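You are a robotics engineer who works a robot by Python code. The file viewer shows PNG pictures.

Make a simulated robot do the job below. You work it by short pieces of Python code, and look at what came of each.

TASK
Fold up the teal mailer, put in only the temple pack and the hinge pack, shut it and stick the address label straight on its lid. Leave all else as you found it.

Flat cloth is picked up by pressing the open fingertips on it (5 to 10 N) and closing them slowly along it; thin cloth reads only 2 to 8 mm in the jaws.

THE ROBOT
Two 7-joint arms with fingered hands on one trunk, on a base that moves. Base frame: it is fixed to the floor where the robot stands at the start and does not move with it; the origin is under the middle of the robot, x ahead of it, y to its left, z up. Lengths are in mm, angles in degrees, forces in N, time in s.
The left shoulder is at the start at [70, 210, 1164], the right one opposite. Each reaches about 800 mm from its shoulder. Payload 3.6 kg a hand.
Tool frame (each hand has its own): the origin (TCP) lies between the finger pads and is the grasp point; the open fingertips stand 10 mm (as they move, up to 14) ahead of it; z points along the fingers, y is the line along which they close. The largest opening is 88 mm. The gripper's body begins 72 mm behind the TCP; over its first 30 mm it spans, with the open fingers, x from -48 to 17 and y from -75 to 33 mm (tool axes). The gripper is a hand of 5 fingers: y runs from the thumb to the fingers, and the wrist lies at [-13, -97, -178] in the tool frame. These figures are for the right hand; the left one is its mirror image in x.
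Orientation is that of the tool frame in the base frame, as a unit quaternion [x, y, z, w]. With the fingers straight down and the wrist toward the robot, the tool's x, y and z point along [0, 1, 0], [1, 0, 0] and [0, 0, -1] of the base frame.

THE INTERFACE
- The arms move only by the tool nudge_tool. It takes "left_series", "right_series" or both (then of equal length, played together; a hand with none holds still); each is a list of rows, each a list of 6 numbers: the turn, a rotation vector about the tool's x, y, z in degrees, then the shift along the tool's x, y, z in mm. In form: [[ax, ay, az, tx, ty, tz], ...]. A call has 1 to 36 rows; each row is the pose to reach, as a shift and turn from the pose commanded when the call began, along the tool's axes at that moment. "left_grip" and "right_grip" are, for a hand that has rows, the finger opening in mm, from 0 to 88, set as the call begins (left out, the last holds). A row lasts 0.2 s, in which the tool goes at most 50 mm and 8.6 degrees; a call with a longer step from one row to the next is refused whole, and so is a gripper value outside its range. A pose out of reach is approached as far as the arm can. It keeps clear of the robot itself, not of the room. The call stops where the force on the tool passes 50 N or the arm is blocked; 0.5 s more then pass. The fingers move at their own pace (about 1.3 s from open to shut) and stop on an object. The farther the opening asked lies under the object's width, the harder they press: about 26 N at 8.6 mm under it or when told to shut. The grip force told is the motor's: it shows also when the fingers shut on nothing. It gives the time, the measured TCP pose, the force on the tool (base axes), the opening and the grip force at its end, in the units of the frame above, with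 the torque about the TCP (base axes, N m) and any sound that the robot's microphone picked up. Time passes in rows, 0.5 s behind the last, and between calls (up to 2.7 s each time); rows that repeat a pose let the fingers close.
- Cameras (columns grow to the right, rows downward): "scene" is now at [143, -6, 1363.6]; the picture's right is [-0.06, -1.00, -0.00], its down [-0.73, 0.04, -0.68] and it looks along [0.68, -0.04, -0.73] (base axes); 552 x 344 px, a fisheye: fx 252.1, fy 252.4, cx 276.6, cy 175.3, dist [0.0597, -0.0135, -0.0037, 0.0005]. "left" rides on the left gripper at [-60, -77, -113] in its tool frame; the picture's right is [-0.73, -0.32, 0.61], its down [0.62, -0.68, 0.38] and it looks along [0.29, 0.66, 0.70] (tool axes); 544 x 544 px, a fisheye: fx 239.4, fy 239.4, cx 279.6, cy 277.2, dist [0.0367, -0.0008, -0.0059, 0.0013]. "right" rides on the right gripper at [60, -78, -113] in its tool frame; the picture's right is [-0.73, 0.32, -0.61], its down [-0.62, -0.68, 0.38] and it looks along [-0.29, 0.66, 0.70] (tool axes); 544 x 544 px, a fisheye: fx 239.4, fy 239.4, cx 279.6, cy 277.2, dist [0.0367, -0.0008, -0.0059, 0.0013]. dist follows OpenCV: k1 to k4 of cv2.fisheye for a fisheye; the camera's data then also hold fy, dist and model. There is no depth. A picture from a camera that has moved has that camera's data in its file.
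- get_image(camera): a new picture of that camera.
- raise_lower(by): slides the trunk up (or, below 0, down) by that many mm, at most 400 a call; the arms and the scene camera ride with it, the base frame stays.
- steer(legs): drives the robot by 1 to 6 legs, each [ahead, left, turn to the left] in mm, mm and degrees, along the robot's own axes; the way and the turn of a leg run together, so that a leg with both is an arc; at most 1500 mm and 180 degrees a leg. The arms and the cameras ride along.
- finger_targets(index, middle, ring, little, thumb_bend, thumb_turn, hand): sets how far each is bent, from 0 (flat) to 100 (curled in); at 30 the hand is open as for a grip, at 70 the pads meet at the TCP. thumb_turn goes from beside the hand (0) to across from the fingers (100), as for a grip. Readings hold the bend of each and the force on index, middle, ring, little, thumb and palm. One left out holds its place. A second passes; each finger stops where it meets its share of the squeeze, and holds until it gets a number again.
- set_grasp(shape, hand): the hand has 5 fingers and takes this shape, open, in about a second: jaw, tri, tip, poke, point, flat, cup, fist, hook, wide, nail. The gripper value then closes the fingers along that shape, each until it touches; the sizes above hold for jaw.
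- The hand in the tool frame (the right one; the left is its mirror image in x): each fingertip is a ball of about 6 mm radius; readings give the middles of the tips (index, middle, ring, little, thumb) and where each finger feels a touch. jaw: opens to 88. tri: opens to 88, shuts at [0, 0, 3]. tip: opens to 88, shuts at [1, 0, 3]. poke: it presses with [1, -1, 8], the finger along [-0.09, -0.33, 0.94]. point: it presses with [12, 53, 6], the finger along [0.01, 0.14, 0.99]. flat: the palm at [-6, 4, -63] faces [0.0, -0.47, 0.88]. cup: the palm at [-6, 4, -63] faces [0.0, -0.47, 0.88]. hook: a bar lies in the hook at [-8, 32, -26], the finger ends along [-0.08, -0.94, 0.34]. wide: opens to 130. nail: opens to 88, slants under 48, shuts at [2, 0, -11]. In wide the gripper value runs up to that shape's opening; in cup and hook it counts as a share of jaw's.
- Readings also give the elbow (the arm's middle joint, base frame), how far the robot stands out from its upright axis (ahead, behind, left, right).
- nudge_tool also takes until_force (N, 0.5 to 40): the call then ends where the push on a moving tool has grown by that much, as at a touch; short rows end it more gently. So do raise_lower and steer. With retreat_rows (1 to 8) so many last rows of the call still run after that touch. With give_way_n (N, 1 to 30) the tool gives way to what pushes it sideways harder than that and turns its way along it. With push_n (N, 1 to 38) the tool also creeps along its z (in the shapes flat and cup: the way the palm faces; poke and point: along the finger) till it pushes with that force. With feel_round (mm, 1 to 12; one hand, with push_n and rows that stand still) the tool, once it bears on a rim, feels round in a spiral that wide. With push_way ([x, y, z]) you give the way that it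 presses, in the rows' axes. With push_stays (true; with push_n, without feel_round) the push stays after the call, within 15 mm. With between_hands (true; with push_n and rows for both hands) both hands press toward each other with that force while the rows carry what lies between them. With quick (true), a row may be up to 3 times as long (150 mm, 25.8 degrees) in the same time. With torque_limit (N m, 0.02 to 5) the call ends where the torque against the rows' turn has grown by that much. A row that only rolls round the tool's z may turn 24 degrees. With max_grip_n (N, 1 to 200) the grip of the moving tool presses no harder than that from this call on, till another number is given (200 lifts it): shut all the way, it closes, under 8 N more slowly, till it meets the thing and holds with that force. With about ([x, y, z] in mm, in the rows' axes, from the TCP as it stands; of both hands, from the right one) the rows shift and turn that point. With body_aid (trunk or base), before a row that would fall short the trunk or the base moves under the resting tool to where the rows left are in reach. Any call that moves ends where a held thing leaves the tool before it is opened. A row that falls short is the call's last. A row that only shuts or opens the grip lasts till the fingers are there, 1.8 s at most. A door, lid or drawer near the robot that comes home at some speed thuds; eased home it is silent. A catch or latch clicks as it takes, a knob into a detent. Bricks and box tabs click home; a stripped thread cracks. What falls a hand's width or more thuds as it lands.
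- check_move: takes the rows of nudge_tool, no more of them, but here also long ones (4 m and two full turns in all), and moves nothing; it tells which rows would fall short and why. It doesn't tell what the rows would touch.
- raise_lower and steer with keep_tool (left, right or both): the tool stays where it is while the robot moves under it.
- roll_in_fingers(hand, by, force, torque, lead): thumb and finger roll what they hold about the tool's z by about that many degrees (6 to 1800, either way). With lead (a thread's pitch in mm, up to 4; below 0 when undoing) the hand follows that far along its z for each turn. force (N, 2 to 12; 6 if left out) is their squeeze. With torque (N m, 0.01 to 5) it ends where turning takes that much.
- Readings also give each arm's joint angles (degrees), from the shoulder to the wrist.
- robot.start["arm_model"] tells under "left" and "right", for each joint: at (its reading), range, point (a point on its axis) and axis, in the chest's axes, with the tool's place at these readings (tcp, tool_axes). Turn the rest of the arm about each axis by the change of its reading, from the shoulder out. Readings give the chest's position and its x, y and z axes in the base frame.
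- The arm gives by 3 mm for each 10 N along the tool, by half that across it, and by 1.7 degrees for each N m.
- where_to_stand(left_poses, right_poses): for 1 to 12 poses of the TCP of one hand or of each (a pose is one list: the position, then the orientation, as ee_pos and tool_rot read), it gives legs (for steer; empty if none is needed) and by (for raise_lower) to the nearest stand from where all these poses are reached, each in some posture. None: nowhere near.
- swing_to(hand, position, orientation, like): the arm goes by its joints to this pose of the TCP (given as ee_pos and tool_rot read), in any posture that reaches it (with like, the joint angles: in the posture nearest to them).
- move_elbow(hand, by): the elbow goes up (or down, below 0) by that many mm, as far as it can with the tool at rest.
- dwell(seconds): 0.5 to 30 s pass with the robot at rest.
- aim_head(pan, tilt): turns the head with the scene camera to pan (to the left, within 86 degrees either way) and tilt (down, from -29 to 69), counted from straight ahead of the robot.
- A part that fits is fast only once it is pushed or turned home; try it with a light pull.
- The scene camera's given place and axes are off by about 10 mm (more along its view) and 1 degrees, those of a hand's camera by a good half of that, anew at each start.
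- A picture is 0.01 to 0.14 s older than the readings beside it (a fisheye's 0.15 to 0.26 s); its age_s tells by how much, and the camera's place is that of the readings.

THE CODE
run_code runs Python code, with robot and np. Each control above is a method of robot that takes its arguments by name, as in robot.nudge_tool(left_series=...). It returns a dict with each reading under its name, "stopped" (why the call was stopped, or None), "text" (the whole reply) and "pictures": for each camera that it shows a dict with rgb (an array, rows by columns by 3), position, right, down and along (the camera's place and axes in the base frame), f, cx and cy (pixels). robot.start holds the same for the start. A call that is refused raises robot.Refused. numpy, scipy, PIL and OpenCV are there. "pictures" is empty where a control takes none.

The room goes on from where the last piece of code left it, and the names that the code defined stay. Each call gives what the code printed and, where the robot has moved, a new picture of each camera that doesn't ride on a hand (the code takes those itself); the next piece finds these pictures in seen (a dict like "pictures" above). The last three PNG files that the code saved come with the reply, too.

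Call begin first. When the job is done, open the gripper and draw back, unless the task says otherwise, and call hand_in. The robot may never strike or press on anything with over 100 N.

Request:
begin()

```text
The code runs in /workdir/runs/start0.
time: 0.0
left_ee_pos: [545.8, 152.4, 1099.4]
left_tool_rot: [0.707, 0.708, -0.001, 0.0]
left_force: [-0.6, 0.2, -1.0]
left_moment: [0.02, 0.02, 0.02]
left_gripper_width: 87.8
left_finger_force: 0.0
left_shape: jaw
left_bend: [30.0, 30.0, 30.0, 30.0, 30.0, 97.0]
left_finger forces: [0.0, 0.1, 0.0, 0.0, 0.1, 0.0]
left_fingertips: [[-5.1, 48.5, 1.9], [9.3, 50.3, 3.2], [23.3, 50.2, -0.2], [35.5, 48.1, -16.2], [0.0, -49.9, 1.7]]
left_joint angles: [107.1, 46.3, -90.1, 109.2, 72.0, -80.9, 64.3]
left_elbow: [294.3, 413.6, 1231.7]
right_ee_pos: [456.8, -330.1, 1048.8]
right_tool_rot: [0.707, 0.707, 0.0, -0.001]
right_force: [0.4, 1.0, -0.1]
right_moment: [-0.01, 0.0, 0.01]
right_gripper_width: 87.6
right_finger_force: 0.0
right_shape: jaw
right_bend: [30.0, 30.0, 30.0, 30.0, 30.0, 97.0]
right_finger forces: [0.0, 0.0, 0.0, 0.0, 0.1, 0.0]
right_fingertips: [[4.6, 49.0, 1.9], [-8.2, 50.5, 2.4], [-22.9, 50.4, -0.3], [-35.7, 48.0, -15.4], [0.1, -50.3, 1.0]]
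right_joint angles: [-5.9, 113.3, 7.0, 126.1, 81.2, -49.4, 49.8]
right_elbow: [114.3, -491.3, 1281.3]
trunk travel left (down, up): [-700.0, 240.0]
robot x, y, heading: [-1.6, 0.6, -0.1]
stands out: [608.0, 267.0, 474.0, 569.0]
chest position: [2.4, -0.4, 1164.3]
chest axes: [[1.0, 0.0, -0.0024], [0.0, 1.0, 0.0006], [0.0024, -0.0006, 1.0]]
head pan, tilt: [-3.4, 47.0]
at 0 s; pictures: scene
```

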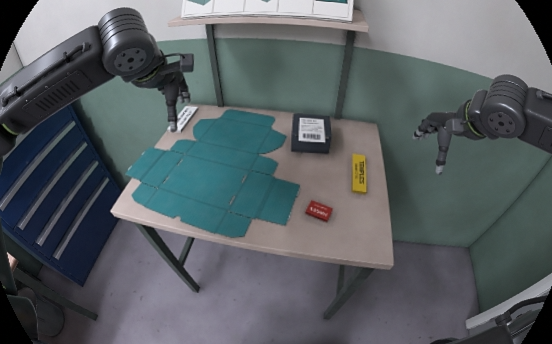

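```python
import json, cv2
from PIL import Image
print(robot.start.keys())
for k,v in robot.start.items():
    if k not in ('pictures','text'): print(k, v)
p=robot.start['pictures']['scene']
print({k:(v if k!='rgb' else v.shape) for k,v in p.items()})
Image.fromarray(p['rgb']).resize((1656,1032),Image.LANCZOS).save('s0.png')
print([m for m in dir(robot) if not m.startswith('_')])
```

```text
dict_keys(['stopped', 'text', 'time', 'left_ee_pos', 'left_tool_rot', 'left_force', 'left_moment', 'left_gripper_width', 'left_finger_force', 'left_shape', 'left_bend', 'left_finger forces', 'left_fingertips', 'left_joint angles', 'left_elbow', 'right_ee_pos', 'right_tool_rot', 'right_force', 'right_moment', 'right_gripper_width', 'right_finger_force', 'right_shape', 'right_bend', 'right_finger forces', 'right_fingertips', 'right_joint angles', 'right_elbow', 'trunk travel left (down, up)', 'robot x, y, heading', 'stands out', 'chest position', 'chest axes', 'head pan, tilt', 'pictures', 'arm_model'])
stopped None
time 0.0
left_ee_pos [545.8, 152.4, 1099.4]
left_tool_rot [0.707, 0.708, -0.001, 0.0]
left_force [-0.6, 0.2, -1.0]
left_moment [0.02, 0.02, 0.02]
left_gripper_width 87.8
left_finger_force 0.0
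left_shape jaw
left_bend [30.0, 30.0, 30.0, 30.0, 30.0, 97.0]
left_finger forces [0.0, 0.1, 0.0, 0.0, 0.1, 0.0]
left_fingertips [[-5.1, 48.5, 1.9], [9.3, 50.3, 3.2], [23.3, 50.2, -0.2], [35.5, 48.1, -16.2], [0.0, -49.9, 1.7]]
left_joint angles [107.1, 46.3, -90.1, 109.2, 72.0, -80.9, 64.3]
left_elbow [294.3, 413.6, 1231.7]
right_ee_pos [456.8, -330.1, 1048.8]
right_tool_rot [0.707, 0.707, 0.0, -0.001]
right_force [0.4, 1.0, -0.1]
right_moment [-0.01, 0.0, 0.01]
right_gripper_width 87.6
right_finger_force 0.0
right_shape jaw
right_bend [30.0, 30.0, 30.0, 30.0, 30.0, 97.0]
right_finger forces [0.0, 0.0, 0.0, 0.0, 0.1, 0.0]
right_fingertips [[4.6, 49.0, 1.9], [-8.2, 50.5, 2.4], [-22.9, 50.4, -0.3], [-35.7, 48.0, -15.4], [0.1, -50.3, 1.0]]
right_joint angles [-5.9, 113.3, 7.0, 126.1, 81.2, -49.4, 49.8]
right_elbow [114.3, -491.3, 1281.3]
trunk travel left (down, up) [-700.0, 240.0]
robot x, y, heading [-1.6, 0.6, -0.1]
stands out [608.0, 267.0, 474.0, 569.0]
chest position [2.4, -0.4, 1164.3]
chest axes [[1.0, 0.0, -0.0024], [0.0, 1.0, 0.0006], [0.0024, -0.0006, 1.0]]
head pan, tilt [-3.4, 47.0]
arm_model {'left': {'at': [107.08, 46.35, -90.13, 109.18, 72.01, -80.92, 64.33], 'range': [[-66.0, 170.0], [-23.0, 147.0], [-147.0, 147.0], [2.0, 144.0], [-164.0, 164.0], [-81.0, 81.0], [-172.0, 172.0]], 'point': [[67.2, 143.0, 0.2], [67.2, 210.9, 0.2], [127.9, 277.5, 19.0], [289.6, 412.8, 68.9], [355.1, 343.2, 89.0], [441.6, 167.1, 115.5], [474.8, 167.1, 71.6]], 'axis': [[0.0, -1.0, 0.0006], [-0.296, 0.0005, 0.9552], [-0.6593, -0.7237, -0.2039], [0.2944, 0.0011, -0.9557], [-0.4368, 0.8896, -0.1336], [-0.7175, -0.4341, -0.5447], [-0.6047, 0.0, 0.7965]], 'slides': [False, False, False, False, False, False, False], 'tcp': [539.1, 154.4, -62.0], 'tool_axes': [[-0.0008, 1.0, -0.0006], [1.0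, 0.0008, 0.0036], [0.0036, -0.0006, -1.0]]}, 'right': {'at': [-5.89, 113.28, 7.0, 126.08, 81.19, -49.4, 49.77], 'range': [[-66.0, 170.0], [-23.0, 147.0], [-147.0, 147.0], [2.0, 144.0], [-164.0, 164.0], [-81.0, 81.0], [-172.0, 172.0]], 'point': [[67.2, -141.7, 0.4], [67.2, -209.6, 0.4], [70.9, -294.2, 36.7], [108.5, -490.0, 121.5], [199.6, -456.7, 110.3], [354.8, -341.9, 66.3], [388.1, -341.9, 22.5]], 'axis': [[0.0, -1.0, 0.0006], [-0.995, 0.0001, 0.1003], [0.0396, -0.9184, 0.3937], [-0.0298, 0.3927, 0.9192], [0.7839, 0.5798, -0.2223], [0.6083, -0.6453, 0.4621], [0.6047, -0.0003, -0.7965]], 'slides': [False, False, False, False, False, False, False], 'tcp': [452.3, -329.4, -111.2], 'tool_axes': [[-0.0004, 1.0, -0.0007], [1.0, 0.0004, 0.0036], [0.0036, -0.0007, -1.0]]}}
{'position': array([ 143. ,   -6. , 1363.6]), 'right': array([-5.850e-02, -9.983e-01, -4.000e-04]), 'down': array([-0.7323,  0.0432, -0.6797]), 'along': array([ 0.6785, -0.0394, -0.7335]), 'f': 252.1, 'cx': 276.6, 'cy': 175.3, 'fy': 252.4, 'dist': array([ 0.0597, -0.0135, -0.0037,  0.0005]), 'model': 'fisheye', 'age_s': 0.227, 'rgb': (344, 552, 3)}
['Refused', 'start']
at 0 s; pictures: s0.png
```

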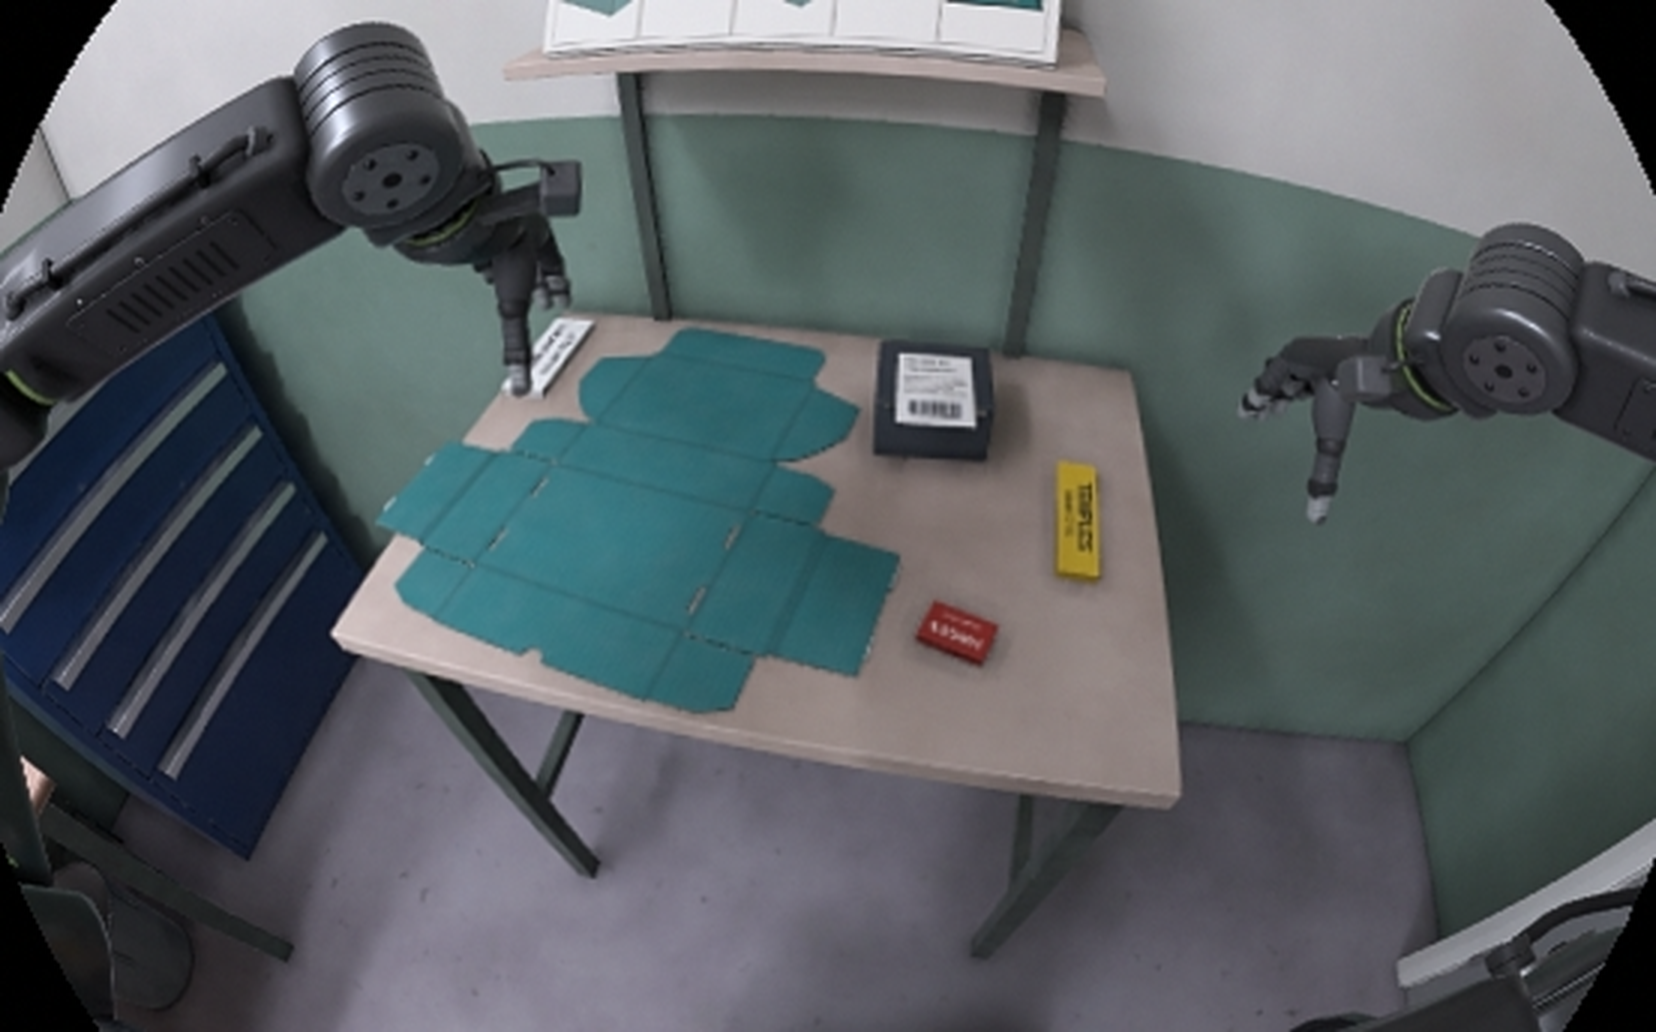

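```python
from scipy.spatial.transform import Rotation as Rot, Slerp
np.set_printoptions(precision=2,suppress=True,linewidth=160)
ST={}
def upd(r):
    for k,v in r.items():
        if k not in('pictures',): ST[k]=v
    return r
upd(robot.start)
def pic(cam):
    r=robot.get_image(camera=cam)
    return r['pictures'][cam]
def save(p,name,s=2,box=None):
    im=Image.fromarray(p['rgb'] if isinstance(p,dict) else p)
    if box: im=im.crop(box)
    im.resize((int(im.width*s),int(im.height*s)),Image.LANCZOS).save(name)
r=upd(robot.aim_head(pan=0,tilt=10))
print(r['text'])
p1=pic('scene'); save(p1,'a.png',3)
pl0=pic('left'); save(pl0,'b.png',2)
pr0=pic('right'); save(pr0,'c.png',2)
```

```text
time: 1.4
left_ee_pos: [546.1, 152.9, 1099.9]
left_tool_rot: [0.707, 0.708, 0.0, -0.001]
left_force: [-0.3, -0.2, -0.6]
left_moment: [0.02, 0.0, -0.03]
left_gripper_width: 87.8
left_finger_force: 0.0
left_shape: jaw
left_bend: [30.0, 30.0, 30.0, 30.0, 30.0, 97.0]
left_finger forces: [0.1, 0.0, 0.0, 0.0, 0.0, 0.0]
left_fingertips: [[-5.1, 48.5, 1.9], [9.3, 50.3, 3.2], [23.3, 50.2, -0.2], [35.5, 48.1, -16.2], [0.0, -49.9, 1.7]]
left_joint angles: [107.1, 46.3, -90.1, 109.0, 72.1, -81.0, 64.2]
left_elbow: [294.3, 413.6, 1231.7]
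right_ee_pos: [457.1, -330.5, 1049.0]
right_tool_rot: [0.707, 0.707, 0.0, -0.001]
right_force: [-0.7, 0.4, 0.5]
right_moment: [-0.01, -0.01, 0.01]
right_gripper_width: 87.6
right_finger_force: 0.1
right_shape: jaw
right_bend: [30.0, 30.0, 30.0, 30.0, 30.0, 97.0]
right_finger forces: [0.0, 0.1, 0.1, 0.1, 0.1, 0.1]
right_fingertips: [[4.6, 49.0, 1.9], [-8.2, 50.5, 2.4], [-22.9, 50.4, -0.3], [-35.7, 48.0, -15.4], [0.1, -50.3, 1.0]]
right_joint angles: [-6.0, 113.3, 7.1, 125.9, 81.4, -49.4, 49.6]
right_elbow: [114.3, -491.3, 1281.3]
trunk travel left (down, up): [-700.0, 240.0]
robot x, y, heading: [-1.6, 0.6, -0.1]
stands out: [609.0, 267.0, 474.0, 569.0]
chest position: [2.4, -0.4, 1164.3]
chest axes: [[1.0, 0.0, -0.0024], [0.0, 1.0, 0.0006], [0.0024, -0.0006, 1.0]]
head pan, tilt: [-0.1, 10.0]
at 1 s; pictures: scene, a.png, b.png, c.png
```

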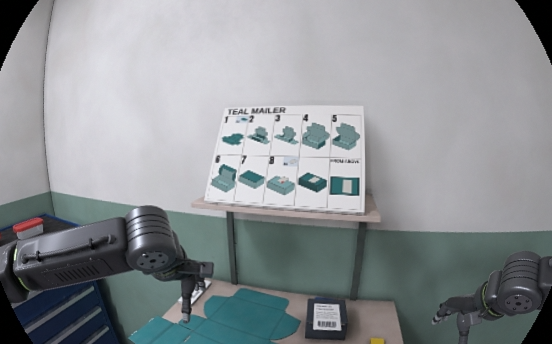

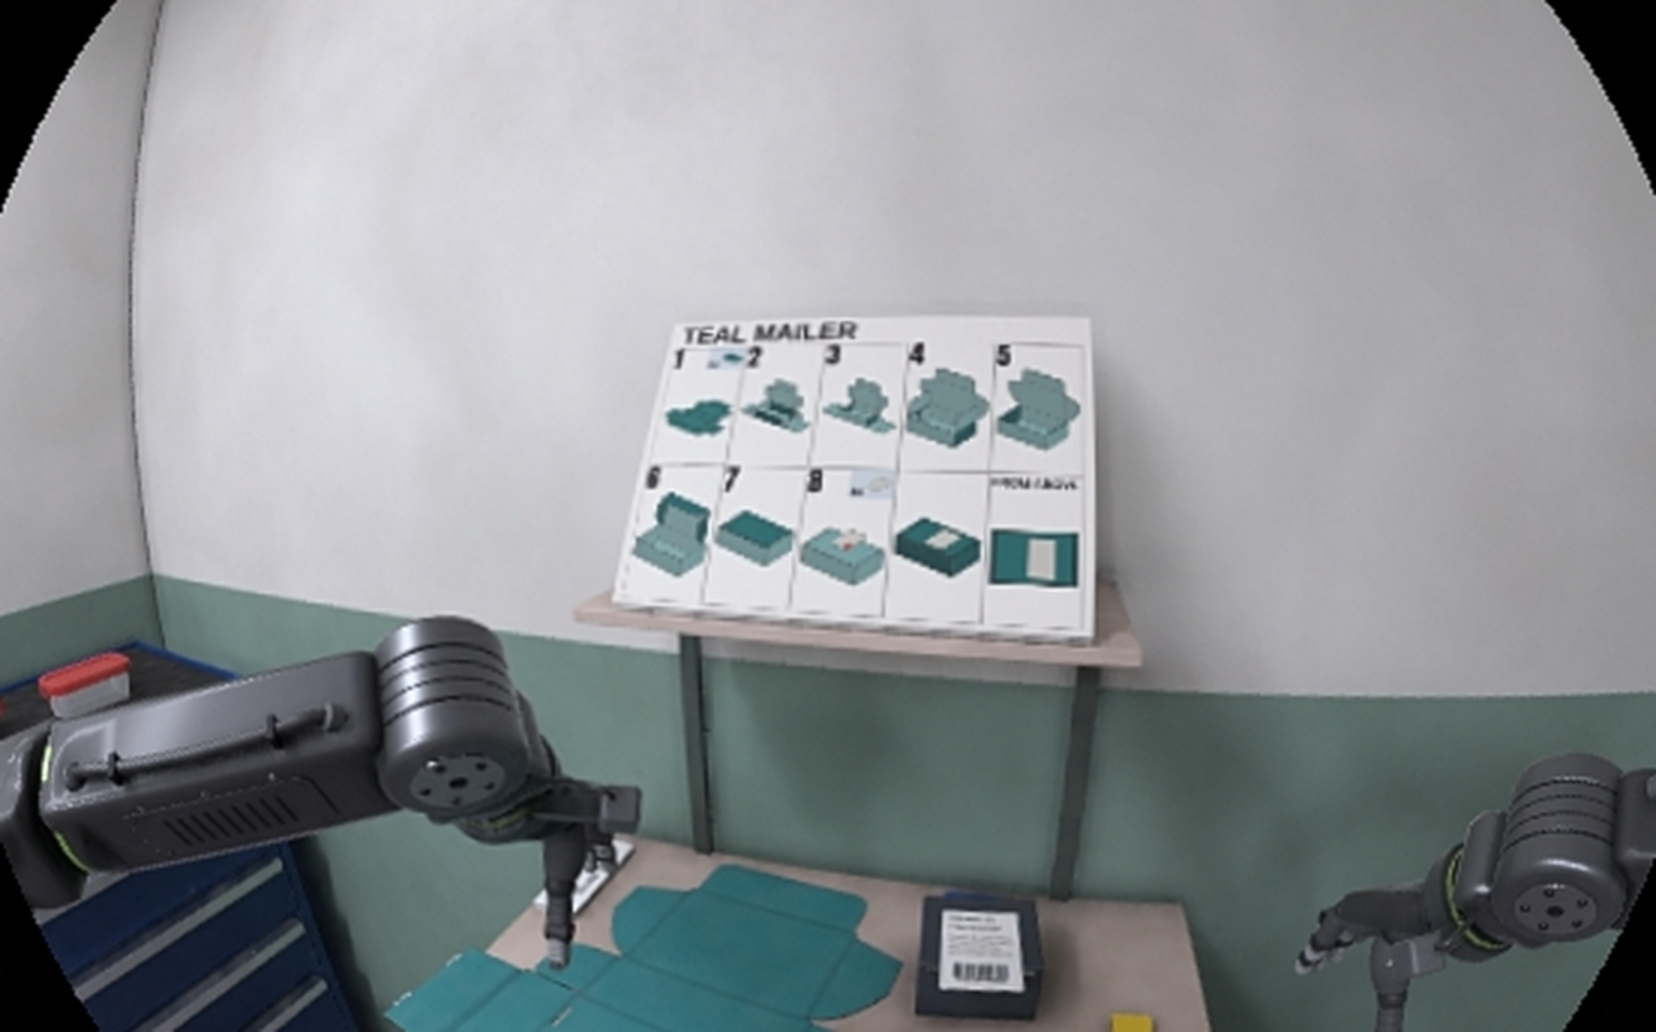

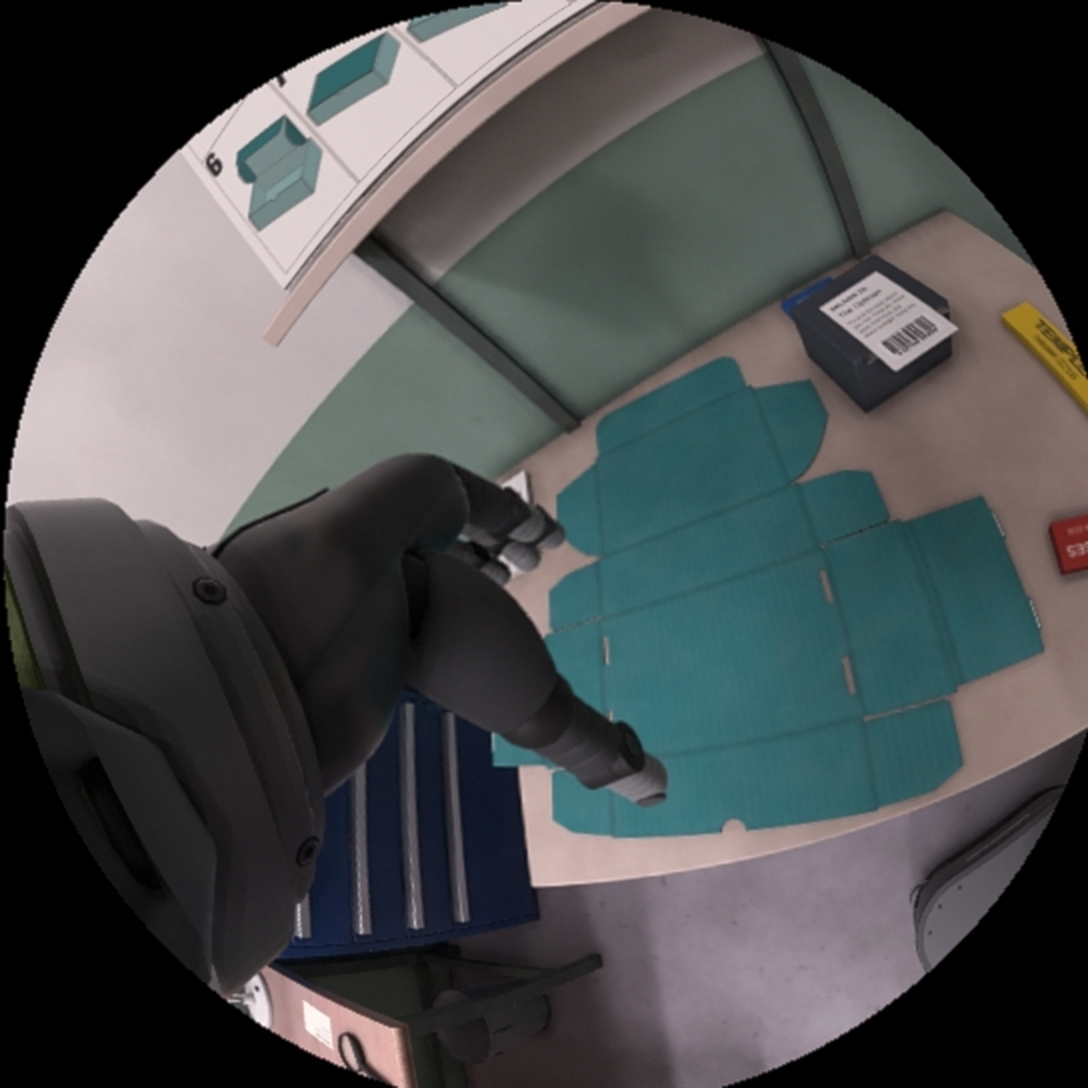

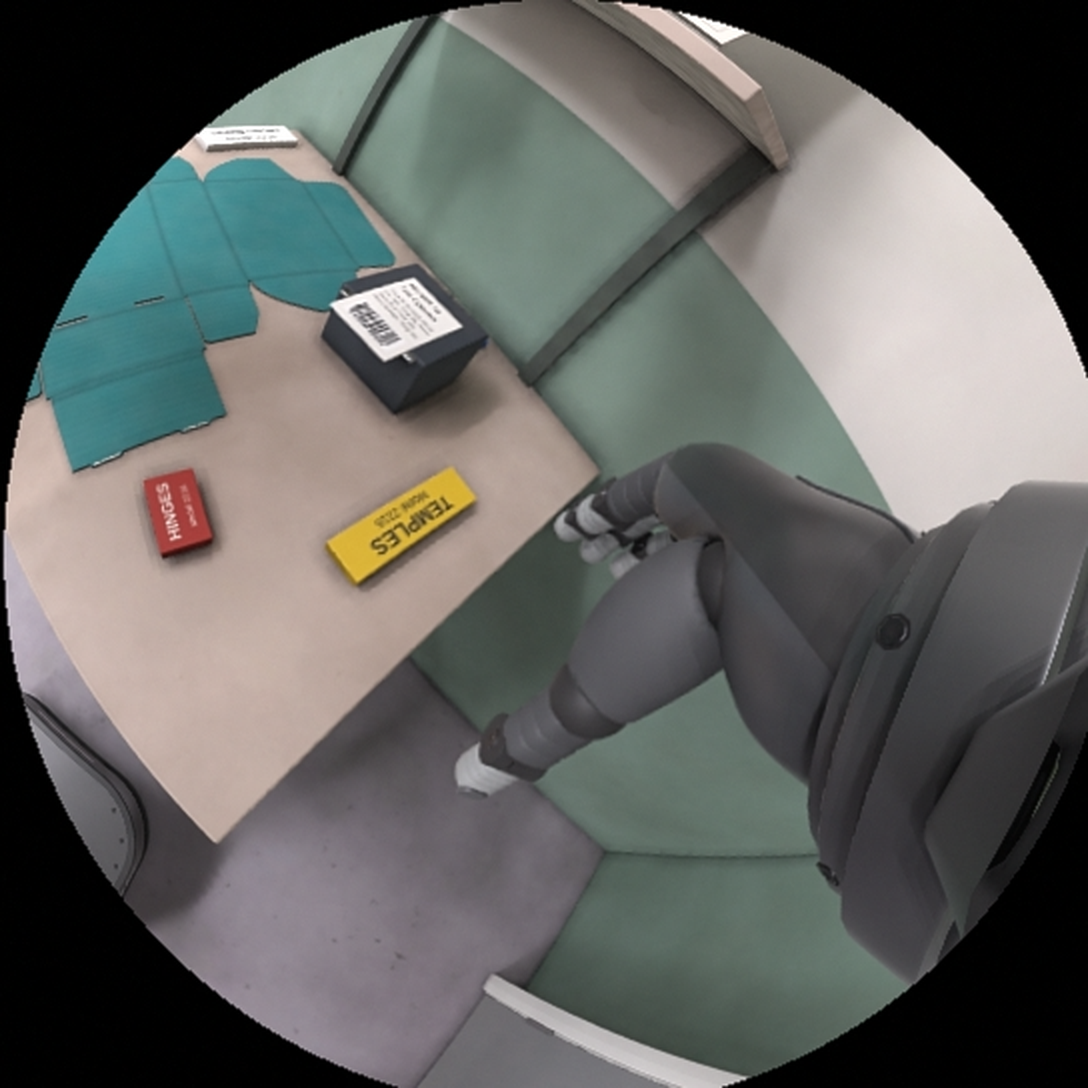

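```python
def cR(p): 
    M=np.array([p['right'],p['down'],p['along']],float).T
    U,_,V=np.linalg.svd(M); return U@V
def ray(p,u,v):
    x=(u-p['cx'])/p['f']; y=(v-p['cy'])/p.get('fy',p['f'])
    td=np.hypot(x,y); k=p['dist']; t=td
    for _ in range(20):
        f=t*(1+k[0]*t**2+k[1]*t**4+k[2]*t**6+k[3]*t**8)-td
        d=1+3*k[0]*t**2+5*k[1]*t**4+7*k[2]*t**6+9*k[3]*t**8
        t-=f/d
    s=np.sin(t)/max(td,1e-9)
    return cR(p)@np.array([x*s,y*s,np.cos(t)])
def proj(p,P):
    P=np.asarray(P,float); q=(P-np.array(p['position']))@cR(p)
    r=np.hypot(q[...,0],q[...,1]); t=np.arctan2(r,q[...,2]); k=p['dist']
    td=t*(1+k[0]*t**2+k[1]*t**4+k[2]*t**6+k[3]*t**8)
    s=td/np.maximum(r,1e-9)
    return np.stack([p['cx']+p['f']*q[...,0]*s,p['cy']+p.get('fy',p['f'])*q[...,1]*s],-1)
def onz(p,u,v,z):
    d=ray(p,u,v); o=np.array(p['position']); return o+d*(z-o[2])/d[2]
def tri(*obs):
    A=np.zeros((3,3)); b=np.zeros(3)
    for p,u,v in obs:
        d=ray(p,u,v); M=np.eye(3)-np.outer(d,d); A+=M; b+=M@np.array(p['position'])
    X=np.linalg.solve(A,b)
    return X,[round(float(np.linalg.norm(np.cross(X-np.array(p['position']),ray(p,u,v)))),1) for p,u,v in obs]
def px(u,v,s): return ((u+0.5)/s-0.5,(v+0.5)/s-0.5)
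def pinview(p,target,fov=60,W=1000,H=800,up=(0,0,1)):
    o=np.array(p['position']); a=np.array(target,float)-o; a/=np.linalg.norm(a)
    r=np.cross(a,up); r/=np.linalg.norm(r); d=np.cross(a,r)
    f=W/2/np.tan(np.radians(fov/2))
    U,V=np.meshgrid((np.arange(W)-W/2)/f,(np.arange(H)-H/2)/f)
    P=o+100*(a+U[...,None]*r+V[...,None]*d)
    uv=proj(p,P).astype(np.float32)
    return cv2.remap(p['rgb'],uv[...,0],uv[...,1],cv2.INTER_CUBIC)
p0=robot.start['pictures']['scene']
for nm,a,b,c in [('mailer front right ear hinge',(646,699),(877,810),None),('base FR',(685,634),(863,718),None),('rear R',(752,513),(822,548),(188,298)),('lid R front',(816,376),(753,388),(358,269)),('tab FL',(331,635),(534,886),None),('tab FR',(1181,795),None,(217,842)),('tab BR',(1130,370),(945,211),(600,472))]:
    obs=[(p0,*px(*a,3))]
    if b: obs.append((pl0,*px(*b,2)))
    if c: obs.append((pr0,*px(*c,2)))
    print(nm,tri(*obs))
print(tri((p1,*px(575,612,3)),(pl0,*px(263,337,2))), tri((p1,*px(1140,650,3)),(pr0,*px(762,88,2))))
```

```text
mailer front right ear hinge (array([444.17, 120.34, 848.78]), [1.9, 1.9])
base FR (array([504.36,  93.67, 850.28]), [0.6, 0.6])
rear R (array([641.25,  37.14, 833.12]), [11.6, 4.3, 8.0])
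lid R front (array([826.81, -30.91, 845.23]), [20.5, 9.6, 11.7])
tab FL (array([516.16, 436.68, 834.29]), [9.3, 9.3])
tab FR (array([ 333.85, -287.79,  835.94]), [0.2, 0.2])
tab BR (array([ 846.81, -409.62,  837.76]), [17.6, 9.4, 8.5])
(array([ 911.16,  267.81, 1204.8 ]), [3.1, 3.1]) (array([ 715.09, -245.07, 1222.17]), [10.3, 10.3])
at 1 s; pictures: none, as the robot has not moved
```

```python
def ortho(p,z,x0=300,x1=1000,y0=-450,y1=550,s=1.4,grid=50,T=None):
    # image up = +x, left = +y
    H=int((x1-x0)*s); W=int((y1-y0)*s)
    X=x1-(np.arange(H)+0.5)/s; Y=y1-(np.arange(W)+0.5)/s
    YY,XX=np.meshgrid(Y,X)
    P=np.stack([XX,YY,np.full_like(XX,z)],-1)
    if T is not None: P=T(P)
    uv=proj(p,P).astype(np.float32)
    im=cv2.remap(p['rgb'],uv[...,0],uv[...,1],cv2.INTER_CUBIC).copy()
    if grid:
        ov=im.copy()
        for x in range(int(np.ceil(x0/grid)*grid),int(x1)+1,grid):
            r=int((x1-x)*s); cv2.line(ov,(0,r),(W,r),(255,255,0),1); cv2.putText(im,str(x),(2,r-2),0,0.45,(255,0,0),1);cv2.putText(ov,str(x),(2,r-2),0,0.45,(255,0,0),1)
        for y in range(int(np.ceil(y0/grid)*grid),int(y1)+1,grid):
            c=int((y1-y)*s); cv2.line(ov,(c,0),(c,H),(255,255,0),1); cv2.putText(im,str(y),(c+2,12),0,0.45,(255,0,0),1);cv2.putText(ov,str(y),(c+2,12),0,0.45,(255,0,0),1)
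        im=cv2.addWeighted(im,0.75,ov,0.25,0)
    return im
Image.fromarray(ortho(p0,840,y0=-450,y1=550,x0=250,x1=1050)).save('a.png')
Image.fromarray(ortho(pl0,840,x0=250,x1=1050)).save('b.png')
```

```text
at 1 s; pictures: a.png, b.png
```

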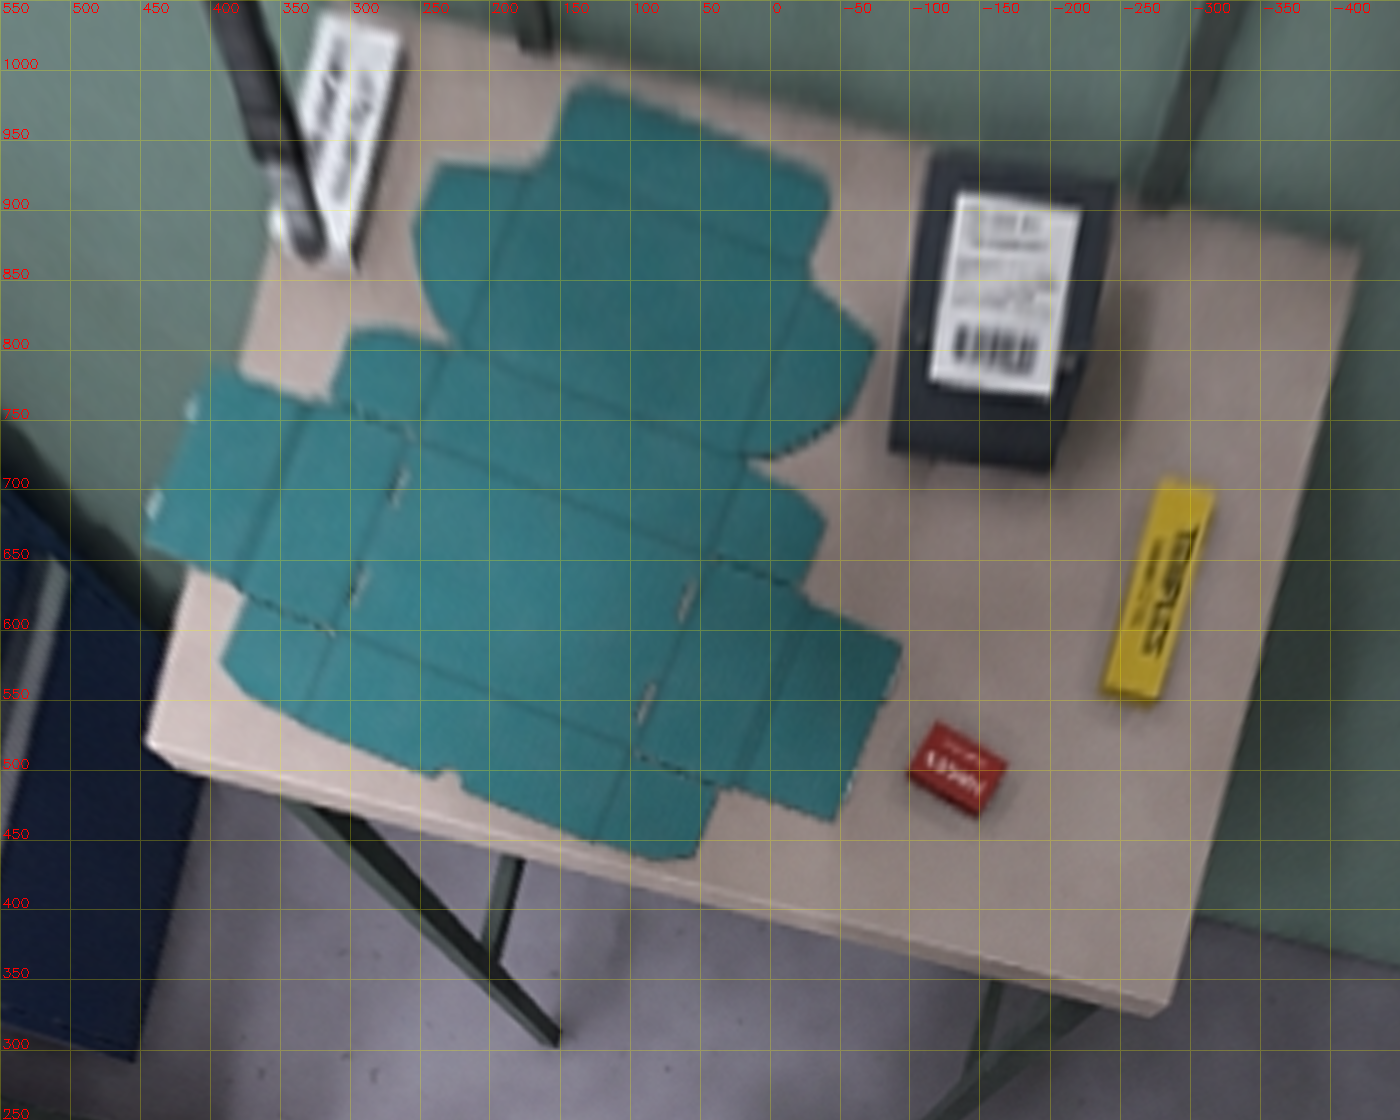

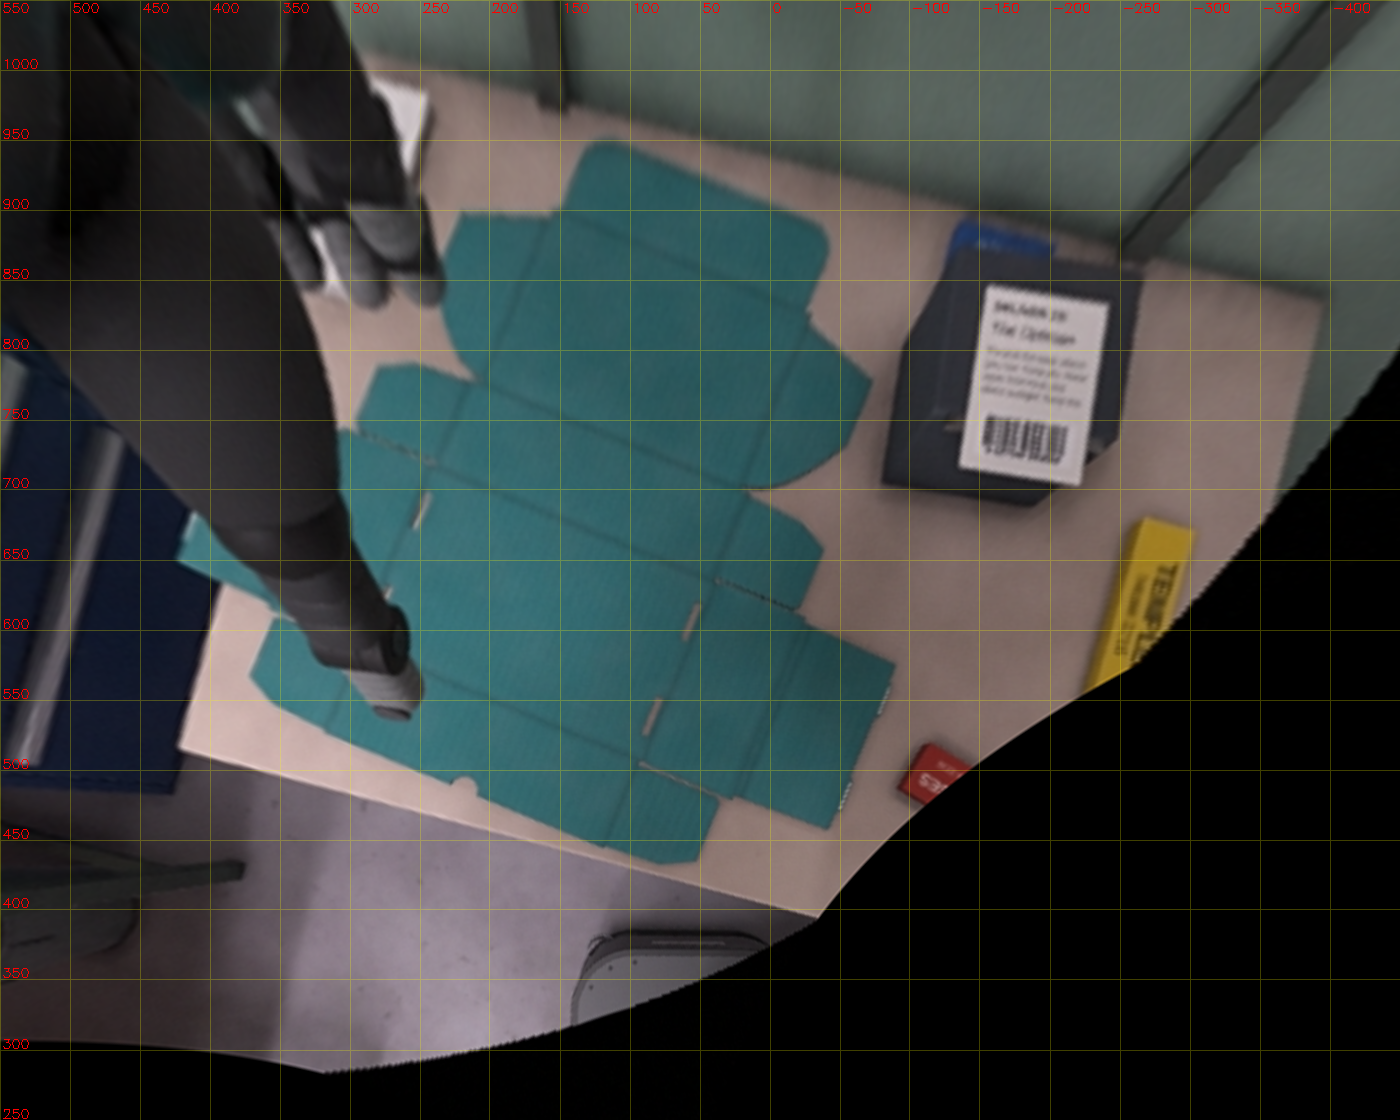

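```python
def pose(h): return np.array(ST[h+'_ee_pos'],float), Rot.from_quat(ST[h+'_tool_rot']).as_matrix()
def unit(v): v=np.array(v,float); return v/np.linalg.norm(v)
def Rzy(z,y):
    z=unit(z); y=np.array(y,float); y=unit(y-z*(y@z)); return np.array([np.cross(y,z),y,z]).T
def rx(a): return Rot.from_euler('x',a,degrees=True).as_matrix()
def ry(a): return Rot.from_euler('y',a,degrees=True).as_matrix()
def rz(a): return Rot.from_euler('z',a,degrees=True).as_matrix()
RD=Rzy([0,0,-1],[1,0,0])
def quat(R): return [float(x) for x in Rot.from_matrix(R).as_quat()]
def rel(p0,R0,p,R):
    return [float(x) for x in np.r_[Rot.from_matrix(R0.T@R).as_rotvec(degrees=True),R0.T@(p-p0)]]
def interp(p0,R0,p1,R1,n):
    rv=Rot.from_matrix(R0.T@R1).as_rotvec()
    return [(p0+(p1-p0)*(i/n), R0@Rot.from_rotvec(rv*i/n).as_matrix()) for i in range(1,n+1)]
def nsteps(p0,R0,p1,R1,ds,da):
    return max(1,int(np.ceil(max(np.linalg.norm(p1-p0)/ds, np.degrees(Rot.from_matrix(R0.T@R1).magnitude())/da))))
def dense(p0,R0,wps,ds=30,da=7):
    out=[]
    for p,R in wps:
        p=np.array(p,float)
        out+=interp(p0,R0,p,R,nsteps(p0,R0,p,R,ds,da)); p0,R0=p,R
    return out
CAMP={'left':np.array([-60,-77,-113.]),'right':np.array([60,-78,-113.])}
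CAMA={'left':unit([.29,.66,.70]),'right':unit([-.29,.66,.70])}
R=rz(-30)@ry(-45)@RD
print(R@CAMA['right'])
pt=np.array([620,-20,1370.])
p,R0=pose('right')
c=robot.check_move(right_series=[rel(p,R0,pt,R)])
print(c['text'])
print(c.keys())
```

```text
[ 0.68 -0.73 -0.03]
right hand would fall short: row 1 (row 1: joint 2, 6 at its end (1 is at the shoulder); short by 195.0 mm and 22.0 degrees; another posture of the arm reaches the last pose; with body_aid the robot looks for a place from which the rows are in reach)
right fingertips at the last pose, as now bent (base frame): [[652.0, -33.0, 1405.0], [646.0, -45.0, 1405.0], [637.0, -57.0, 1407.0], [620.0, -61.0, 1417.0], [588.0, -2.0, 1336.0]]
dict_keys(['stopped', 'text', 'right hand would fall short', 'right fingertips at the last pose, as now bent (base frame)', 'pictures'])
at 1 s; pictures: scene
```

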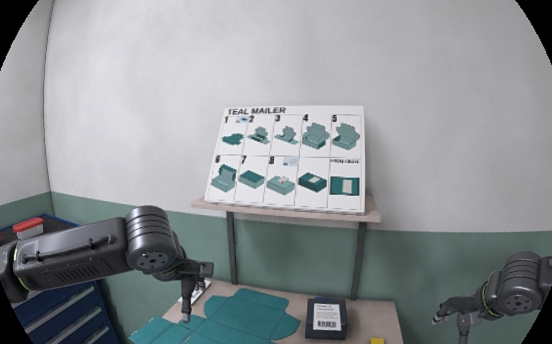

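```python
from scipy.optimize import least_squares
AM=robot.start['arm_model']
def chest(st=None):
    st=st or ST
    return np.array(st['chest position'],float), np.array(st['chest axes'],float).T
def fk(h,q,ch=None,full=False):
    m=AM[h]; R=np.eye(3); t=np.zeros(3); pts=[]; axs=[]
    for i in range(7):
        a=unit(m['axis'][i]); c=np.array(m['point'][i]); 
        pts.append(R@c+t); axs.append(R@a)
        th=np.radians(q[i]-m['at'][i]); K=np.array([[0,-a[2],a[1]],[a[2],0,-a[0]],[-a[1],a[0],0]])
        Ri=np.eye(3)+np.sin(th)*K+(1-np.cos(th))*K@K
        t=R@(c-Ri@c)+t; R=R@Ri
    p=R@np.array(m['tcp'])+t; Rt=R@np.array(m['tool_axes']).T
    cp,cRr=ch or chest()
    if full: return cRr@p+cp,cRr@Rt,np.array(pts)@cRr.T+cp,np.array(axs)@cRr.T
    return cRr@p+cp,cRr@Rt
def ik(h,p,R,q0=None,ch=None,it=60,margin=3):
    rng=np.array(AM[h]['range']); lo=rng[:,0]+margin; hi=rng[:,1]-margin; mid=(lo+hi)/2
    q=np.clip(np.array(ST[h+'_joint angles'] if q0 is None else q0,float),lo,hi)
    for k in range(it):
        pp,RR,pts,axs=fk(h,q,ch,True)
        e=np.r_[(p-pp)/200,Rot.from_matrix(R@RR.T).as_rotvec()]
        J=np.vstack([np.cross(axs,pp-pts).T/200,axs.T])
        free=np.ones(7,bool)
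        for _ in range(3):
            Jf=J*free
            Jp=Jf.T@np.linalg.inv(Jf@Jf.T+1e-3*np.eye(6))
            g=-((q-mid)/((hi-lo)/2))**5*0.15*(k<it-10)
            dq=Jp@e+(np.eye(7)-Jp@Jf)@(g*free)
            bad=((q<=lo+1e-6)&(dq<0))|((q>=hi-1e-6)&(dq>0))
            if not (bad&free).any(): break
            free&=~bad
        dq*=min(1,0.35/max(np.abs(dq).max(),1e-9))
        q=np.clip(q+np.degrees(dq),lo,hi)
    pp,RR=fk(h,q,ch)
    return q,float(np.linalg.norm(pp-p)),float(np.degrees(Rot.from_matrix(R@RR.T).magnitude()))
for h in('left','right'): print(fk(h,ST[h+'_joint angles'],full=True)[:3],pose(h)[0])
for h,pt,R in [('right',[600,-100,1330],rz(10)@ry(-45)@RD),('left',[640,200,1330],rz(-35)@ry(-40)@RD)]:
    print(R@CAMA[h],np.array(pt)+R@CAMP[h],ik(h,np.array(pt,float),R))
    p,R0=pose(h)
    print(robot.check_move(**{h+'_series':[rel(p,R0,np.array(pt),R)]})['text'])
```

```text
(array([ 541.75,  154.39, 1101.47]), array([[-0.,  1., -0.],
       [ 1.,  0.,  0.],
       [ 0., -0., -1.]]), array([[  69.6 ,  142.6 , 1164.42],
       [  69.6 ,  210.5 , 1164.47],
       [ 130.39,  277.03, 1183.2 ],
       [ 292.31,  412.16, 1232.9 ],
       [ 357.98,  342.7 , 1252.92],
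       [ 444.89,  166.79, 1279.34],
       [ 477.93,  166.87, 1235.32]])) [ 546.1  152.9 1099.9]
(array([ 454.84, -330.11, 1051.97]), array([[ 0.,  1., -0.],
       [ 1., -0.,  0.],
       [ 0., -0., -1.]]), array([[  69.6 , -142.1 , 1164.45],
       [  69.6 , -210.  , 1164.41],
       [  73.46, -294.61, 1200.68],
       [ 111.43, -490.41, 1285.31],
       [ 202.59, -457.3 , 1273.99],
       [ 357.97, -342.82, 1229.81],
       [ 391.11, -342.78, 1185.89]])) [ 457.1 -330.5 1049. ]
[ 0.99 -0.12 -0.03] [ 456.58  -64.36 1354.75] (array([-36.76, 142.01,  63.91, 104.44,  52.74, -47.75,  81.35]), 7.105427357601002e-14, 1.5153554247023545e-14)
every row is in reach
right fingertips at the last pose, as now bent (base frame): [[633.0, -88.0, 1365.0], [637.0, -101.0, 1365.0], [637.0, -116.0, 1367.0], [627.0, -131.0, 1377.0], [564.0, -105.0, 1296.0]]
[ 0.94 -0.31 -0.11] [ 497.77  226.35 1367.07] (array([103.62,  48.62, -64.54,  79.14,  94.89, -49.62,  -1.43]), 1.6077746776921858e-13, 1.2051284875345552e-14)
every row is in reach
left fingertips at the last pose, as now bent (base frame): [[666.0, 175.0, 1360.0], [675.0, 186.0, 1360.0], [681.0, 198.0, 1363.0], [679.0, 216.0, 1373.0], [606.0, 223.0, 1297.0]]
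at 1 s; pictures: scene
```

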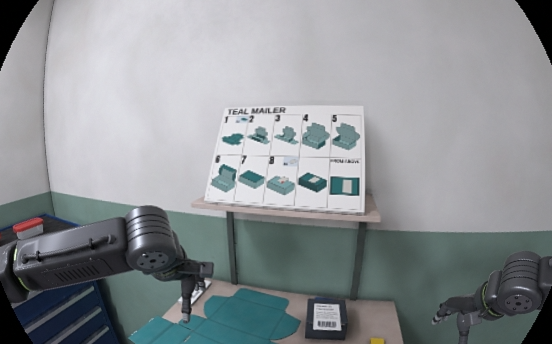

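```python
print(tri((p1,*px(613,603,3)),(pl0,*px(284,290,2))))
def brief(r,hs=('left','right')):
    s='t=%.1f stopped=%s'%(ST['time'],r.get('stopped'))
    for h in hs:
        s+='\n %s p=%s F=%s M=%s w=%s gf=%s ff=%s q=%s'%(h,ST[h+'_ee_pos'],ST[h+'_force'],ST[h+'_moment'],ST[h+'_gripper_width'],ST[h+'_finger_force'],ST[h+'_finger forces'],[round(x) for x in ST[h+'_joint angles']])
    known=set(robot.start.keys())
    for k,v in r.items():
        if k not in known: s+='\n  * %s: %s'%(k,v)
    print(s)
def play(L=None,Rr=None,base=None,quiet=False,**kw):
    # L, Rr: dense pose lists in the base frame
    seqs={h:list(s) for h,s in(('left',L),('right',Rr)) if s}
    n=max(len(s) for s in seqs.values())
    for h in seqs: seqs[h]+= [seqs[h][-1]]*(n-len(seqs[h]))
    b={h:(base[h] if base and h in base else pose(h)) for h in seqs}
    i=0
    while i<n:
        j=min(n,i+36)
        a={h+'_series':[rel(*b[h],*x) for x in seqs[h][i:j]] for h in seqs}
        r=upd(robot.nudge_tool(**a,**kw))
        if r['stopped']: break
        b={h:seqs[h][j-1] for h in seqs}; i=j
    if not quiet or r['stopped']: brief(r,tuple(seqs))
    return r
def go(h,*wps,ds=30,da=7,hold=0,**kw):
    p0,R0=pose(h); w=[]; Rl=R0
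    for x in wps:
        if isinstance(x,tuple) and len(x)==2: w.append(x); Rl=x[1]
        else: w.append((np.array(x,float),Rl))
    s=dense(p0,R0,w,ds,da); s+=[s[-1]]*hold
    return play(**{('L' if h=='left' else 'Rr'):s},**kw)
R=rz(-5)@ry(-35)@RD
r=go('left',([560,170,1250],R),([740,170,1330],R))
print(r['text'])
pa=pic('left'); save(pa,'a.png',2)
Image.fromarray(pinview(pa,[900,40,1350],fov=95,W=1600,H=1200)).save('b.png')
```

```text
(array([ 913.02,  223.47, 1214.38]), [4.7, 4.7])
t=5.5 stopped=None
 left p=[737.9, 171.4, 1331.7] F=[-0.9, 0.7, 0.3] M=[0.01, -0.02, -0.02] w=87.8 gf=0.1 ff=[0.0, 0.0, 0.0, 0.1, 0.1, 0.1] q=[120, 28, -94, 59, 71, -49, 37]
  * left joints allow a turn about the tool's z of: [40.0, -60.0]
time: 5.5
left_ee_pos: [737.9, 171.4, 1331.7]
left_tool_rot: [0.704, 0.644, 0.2, 0.223]
left_force: [-0.9, 0.7, 0.3]
left_moment: [0.01, -0.02, -0.02]
left_gripper_width: 87.8
left_finger_force: 0.1
left_shape: jaw
left_bend: [30.0, 30.0, 30.0, 30.0, 30.0, 97.0]
left_finger forces: [0.0, 0.0, 0.0, 0.1, 0.1, 0.1]
left_fingertips: [[-5.1, 48.5, 1.9], [9.3, 50.3, 3.2], [23.3, 50.2, -0.2], [35.5, 48.1, -16.2], [0.0, -49.9, 1.7]]
left_joint angles: [119.9, 27.8, -93.9, 59.1, 70.8, -48.8, 36.6]
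left_elbow: [318.2, 329.9, 1305.6]
right_ee_pos: [456.8, -330.1, 1049.1]
right_tool_rot: [0.707, 0.707, 0.0, -0.001]
right_force: [-0.2, -0.2, -1.2]
right_moment: [-0.01, 0.0, -0.02]
right_gripper_width: 87.6
right_finger_force: 0.0
right_shape: jaw
right_bend: [30.0, 30.0, 30.0, 30.0, 30.0, 97.0]
right_finger forces: [0.0, 0.0, 0.0, 0.0, 0.1, 0.1]
right_fingertips: [[4.6, 49.0, 1.9], [-8.2, 50.5, 2.4], [-22.9, 50.4, -0.3], [-35.7, 48.0, -15.4], [0.1, -50.3, 1.0]]
right_joint angles: [-5.9, 113.2, 6.9, 126.2, 81.1, -49.4, 49.9]
right_elbow: [111.4, -491.7, 1287.8]
left joints allow a turn about the tool's z of: [40.0, -60.0]
trunk travel left (down, up): [-700.0, 240.0]
robot x, y, heading: [-1.6, 0.6, -0.1]
stands out: [789.0, 267.0, 393.0, 569.0]
chest position: [1.6, -0.5, 1166.3]
chest axes: [[1.0, 0.0, -0.0026], [0.0, 1.0, 0.0007], [0.0026, -0.0007, 1.0]]
head pan, tilt: [-0.1, 10.0]
at 5 s; pictures: scene, a.png, b.png
```

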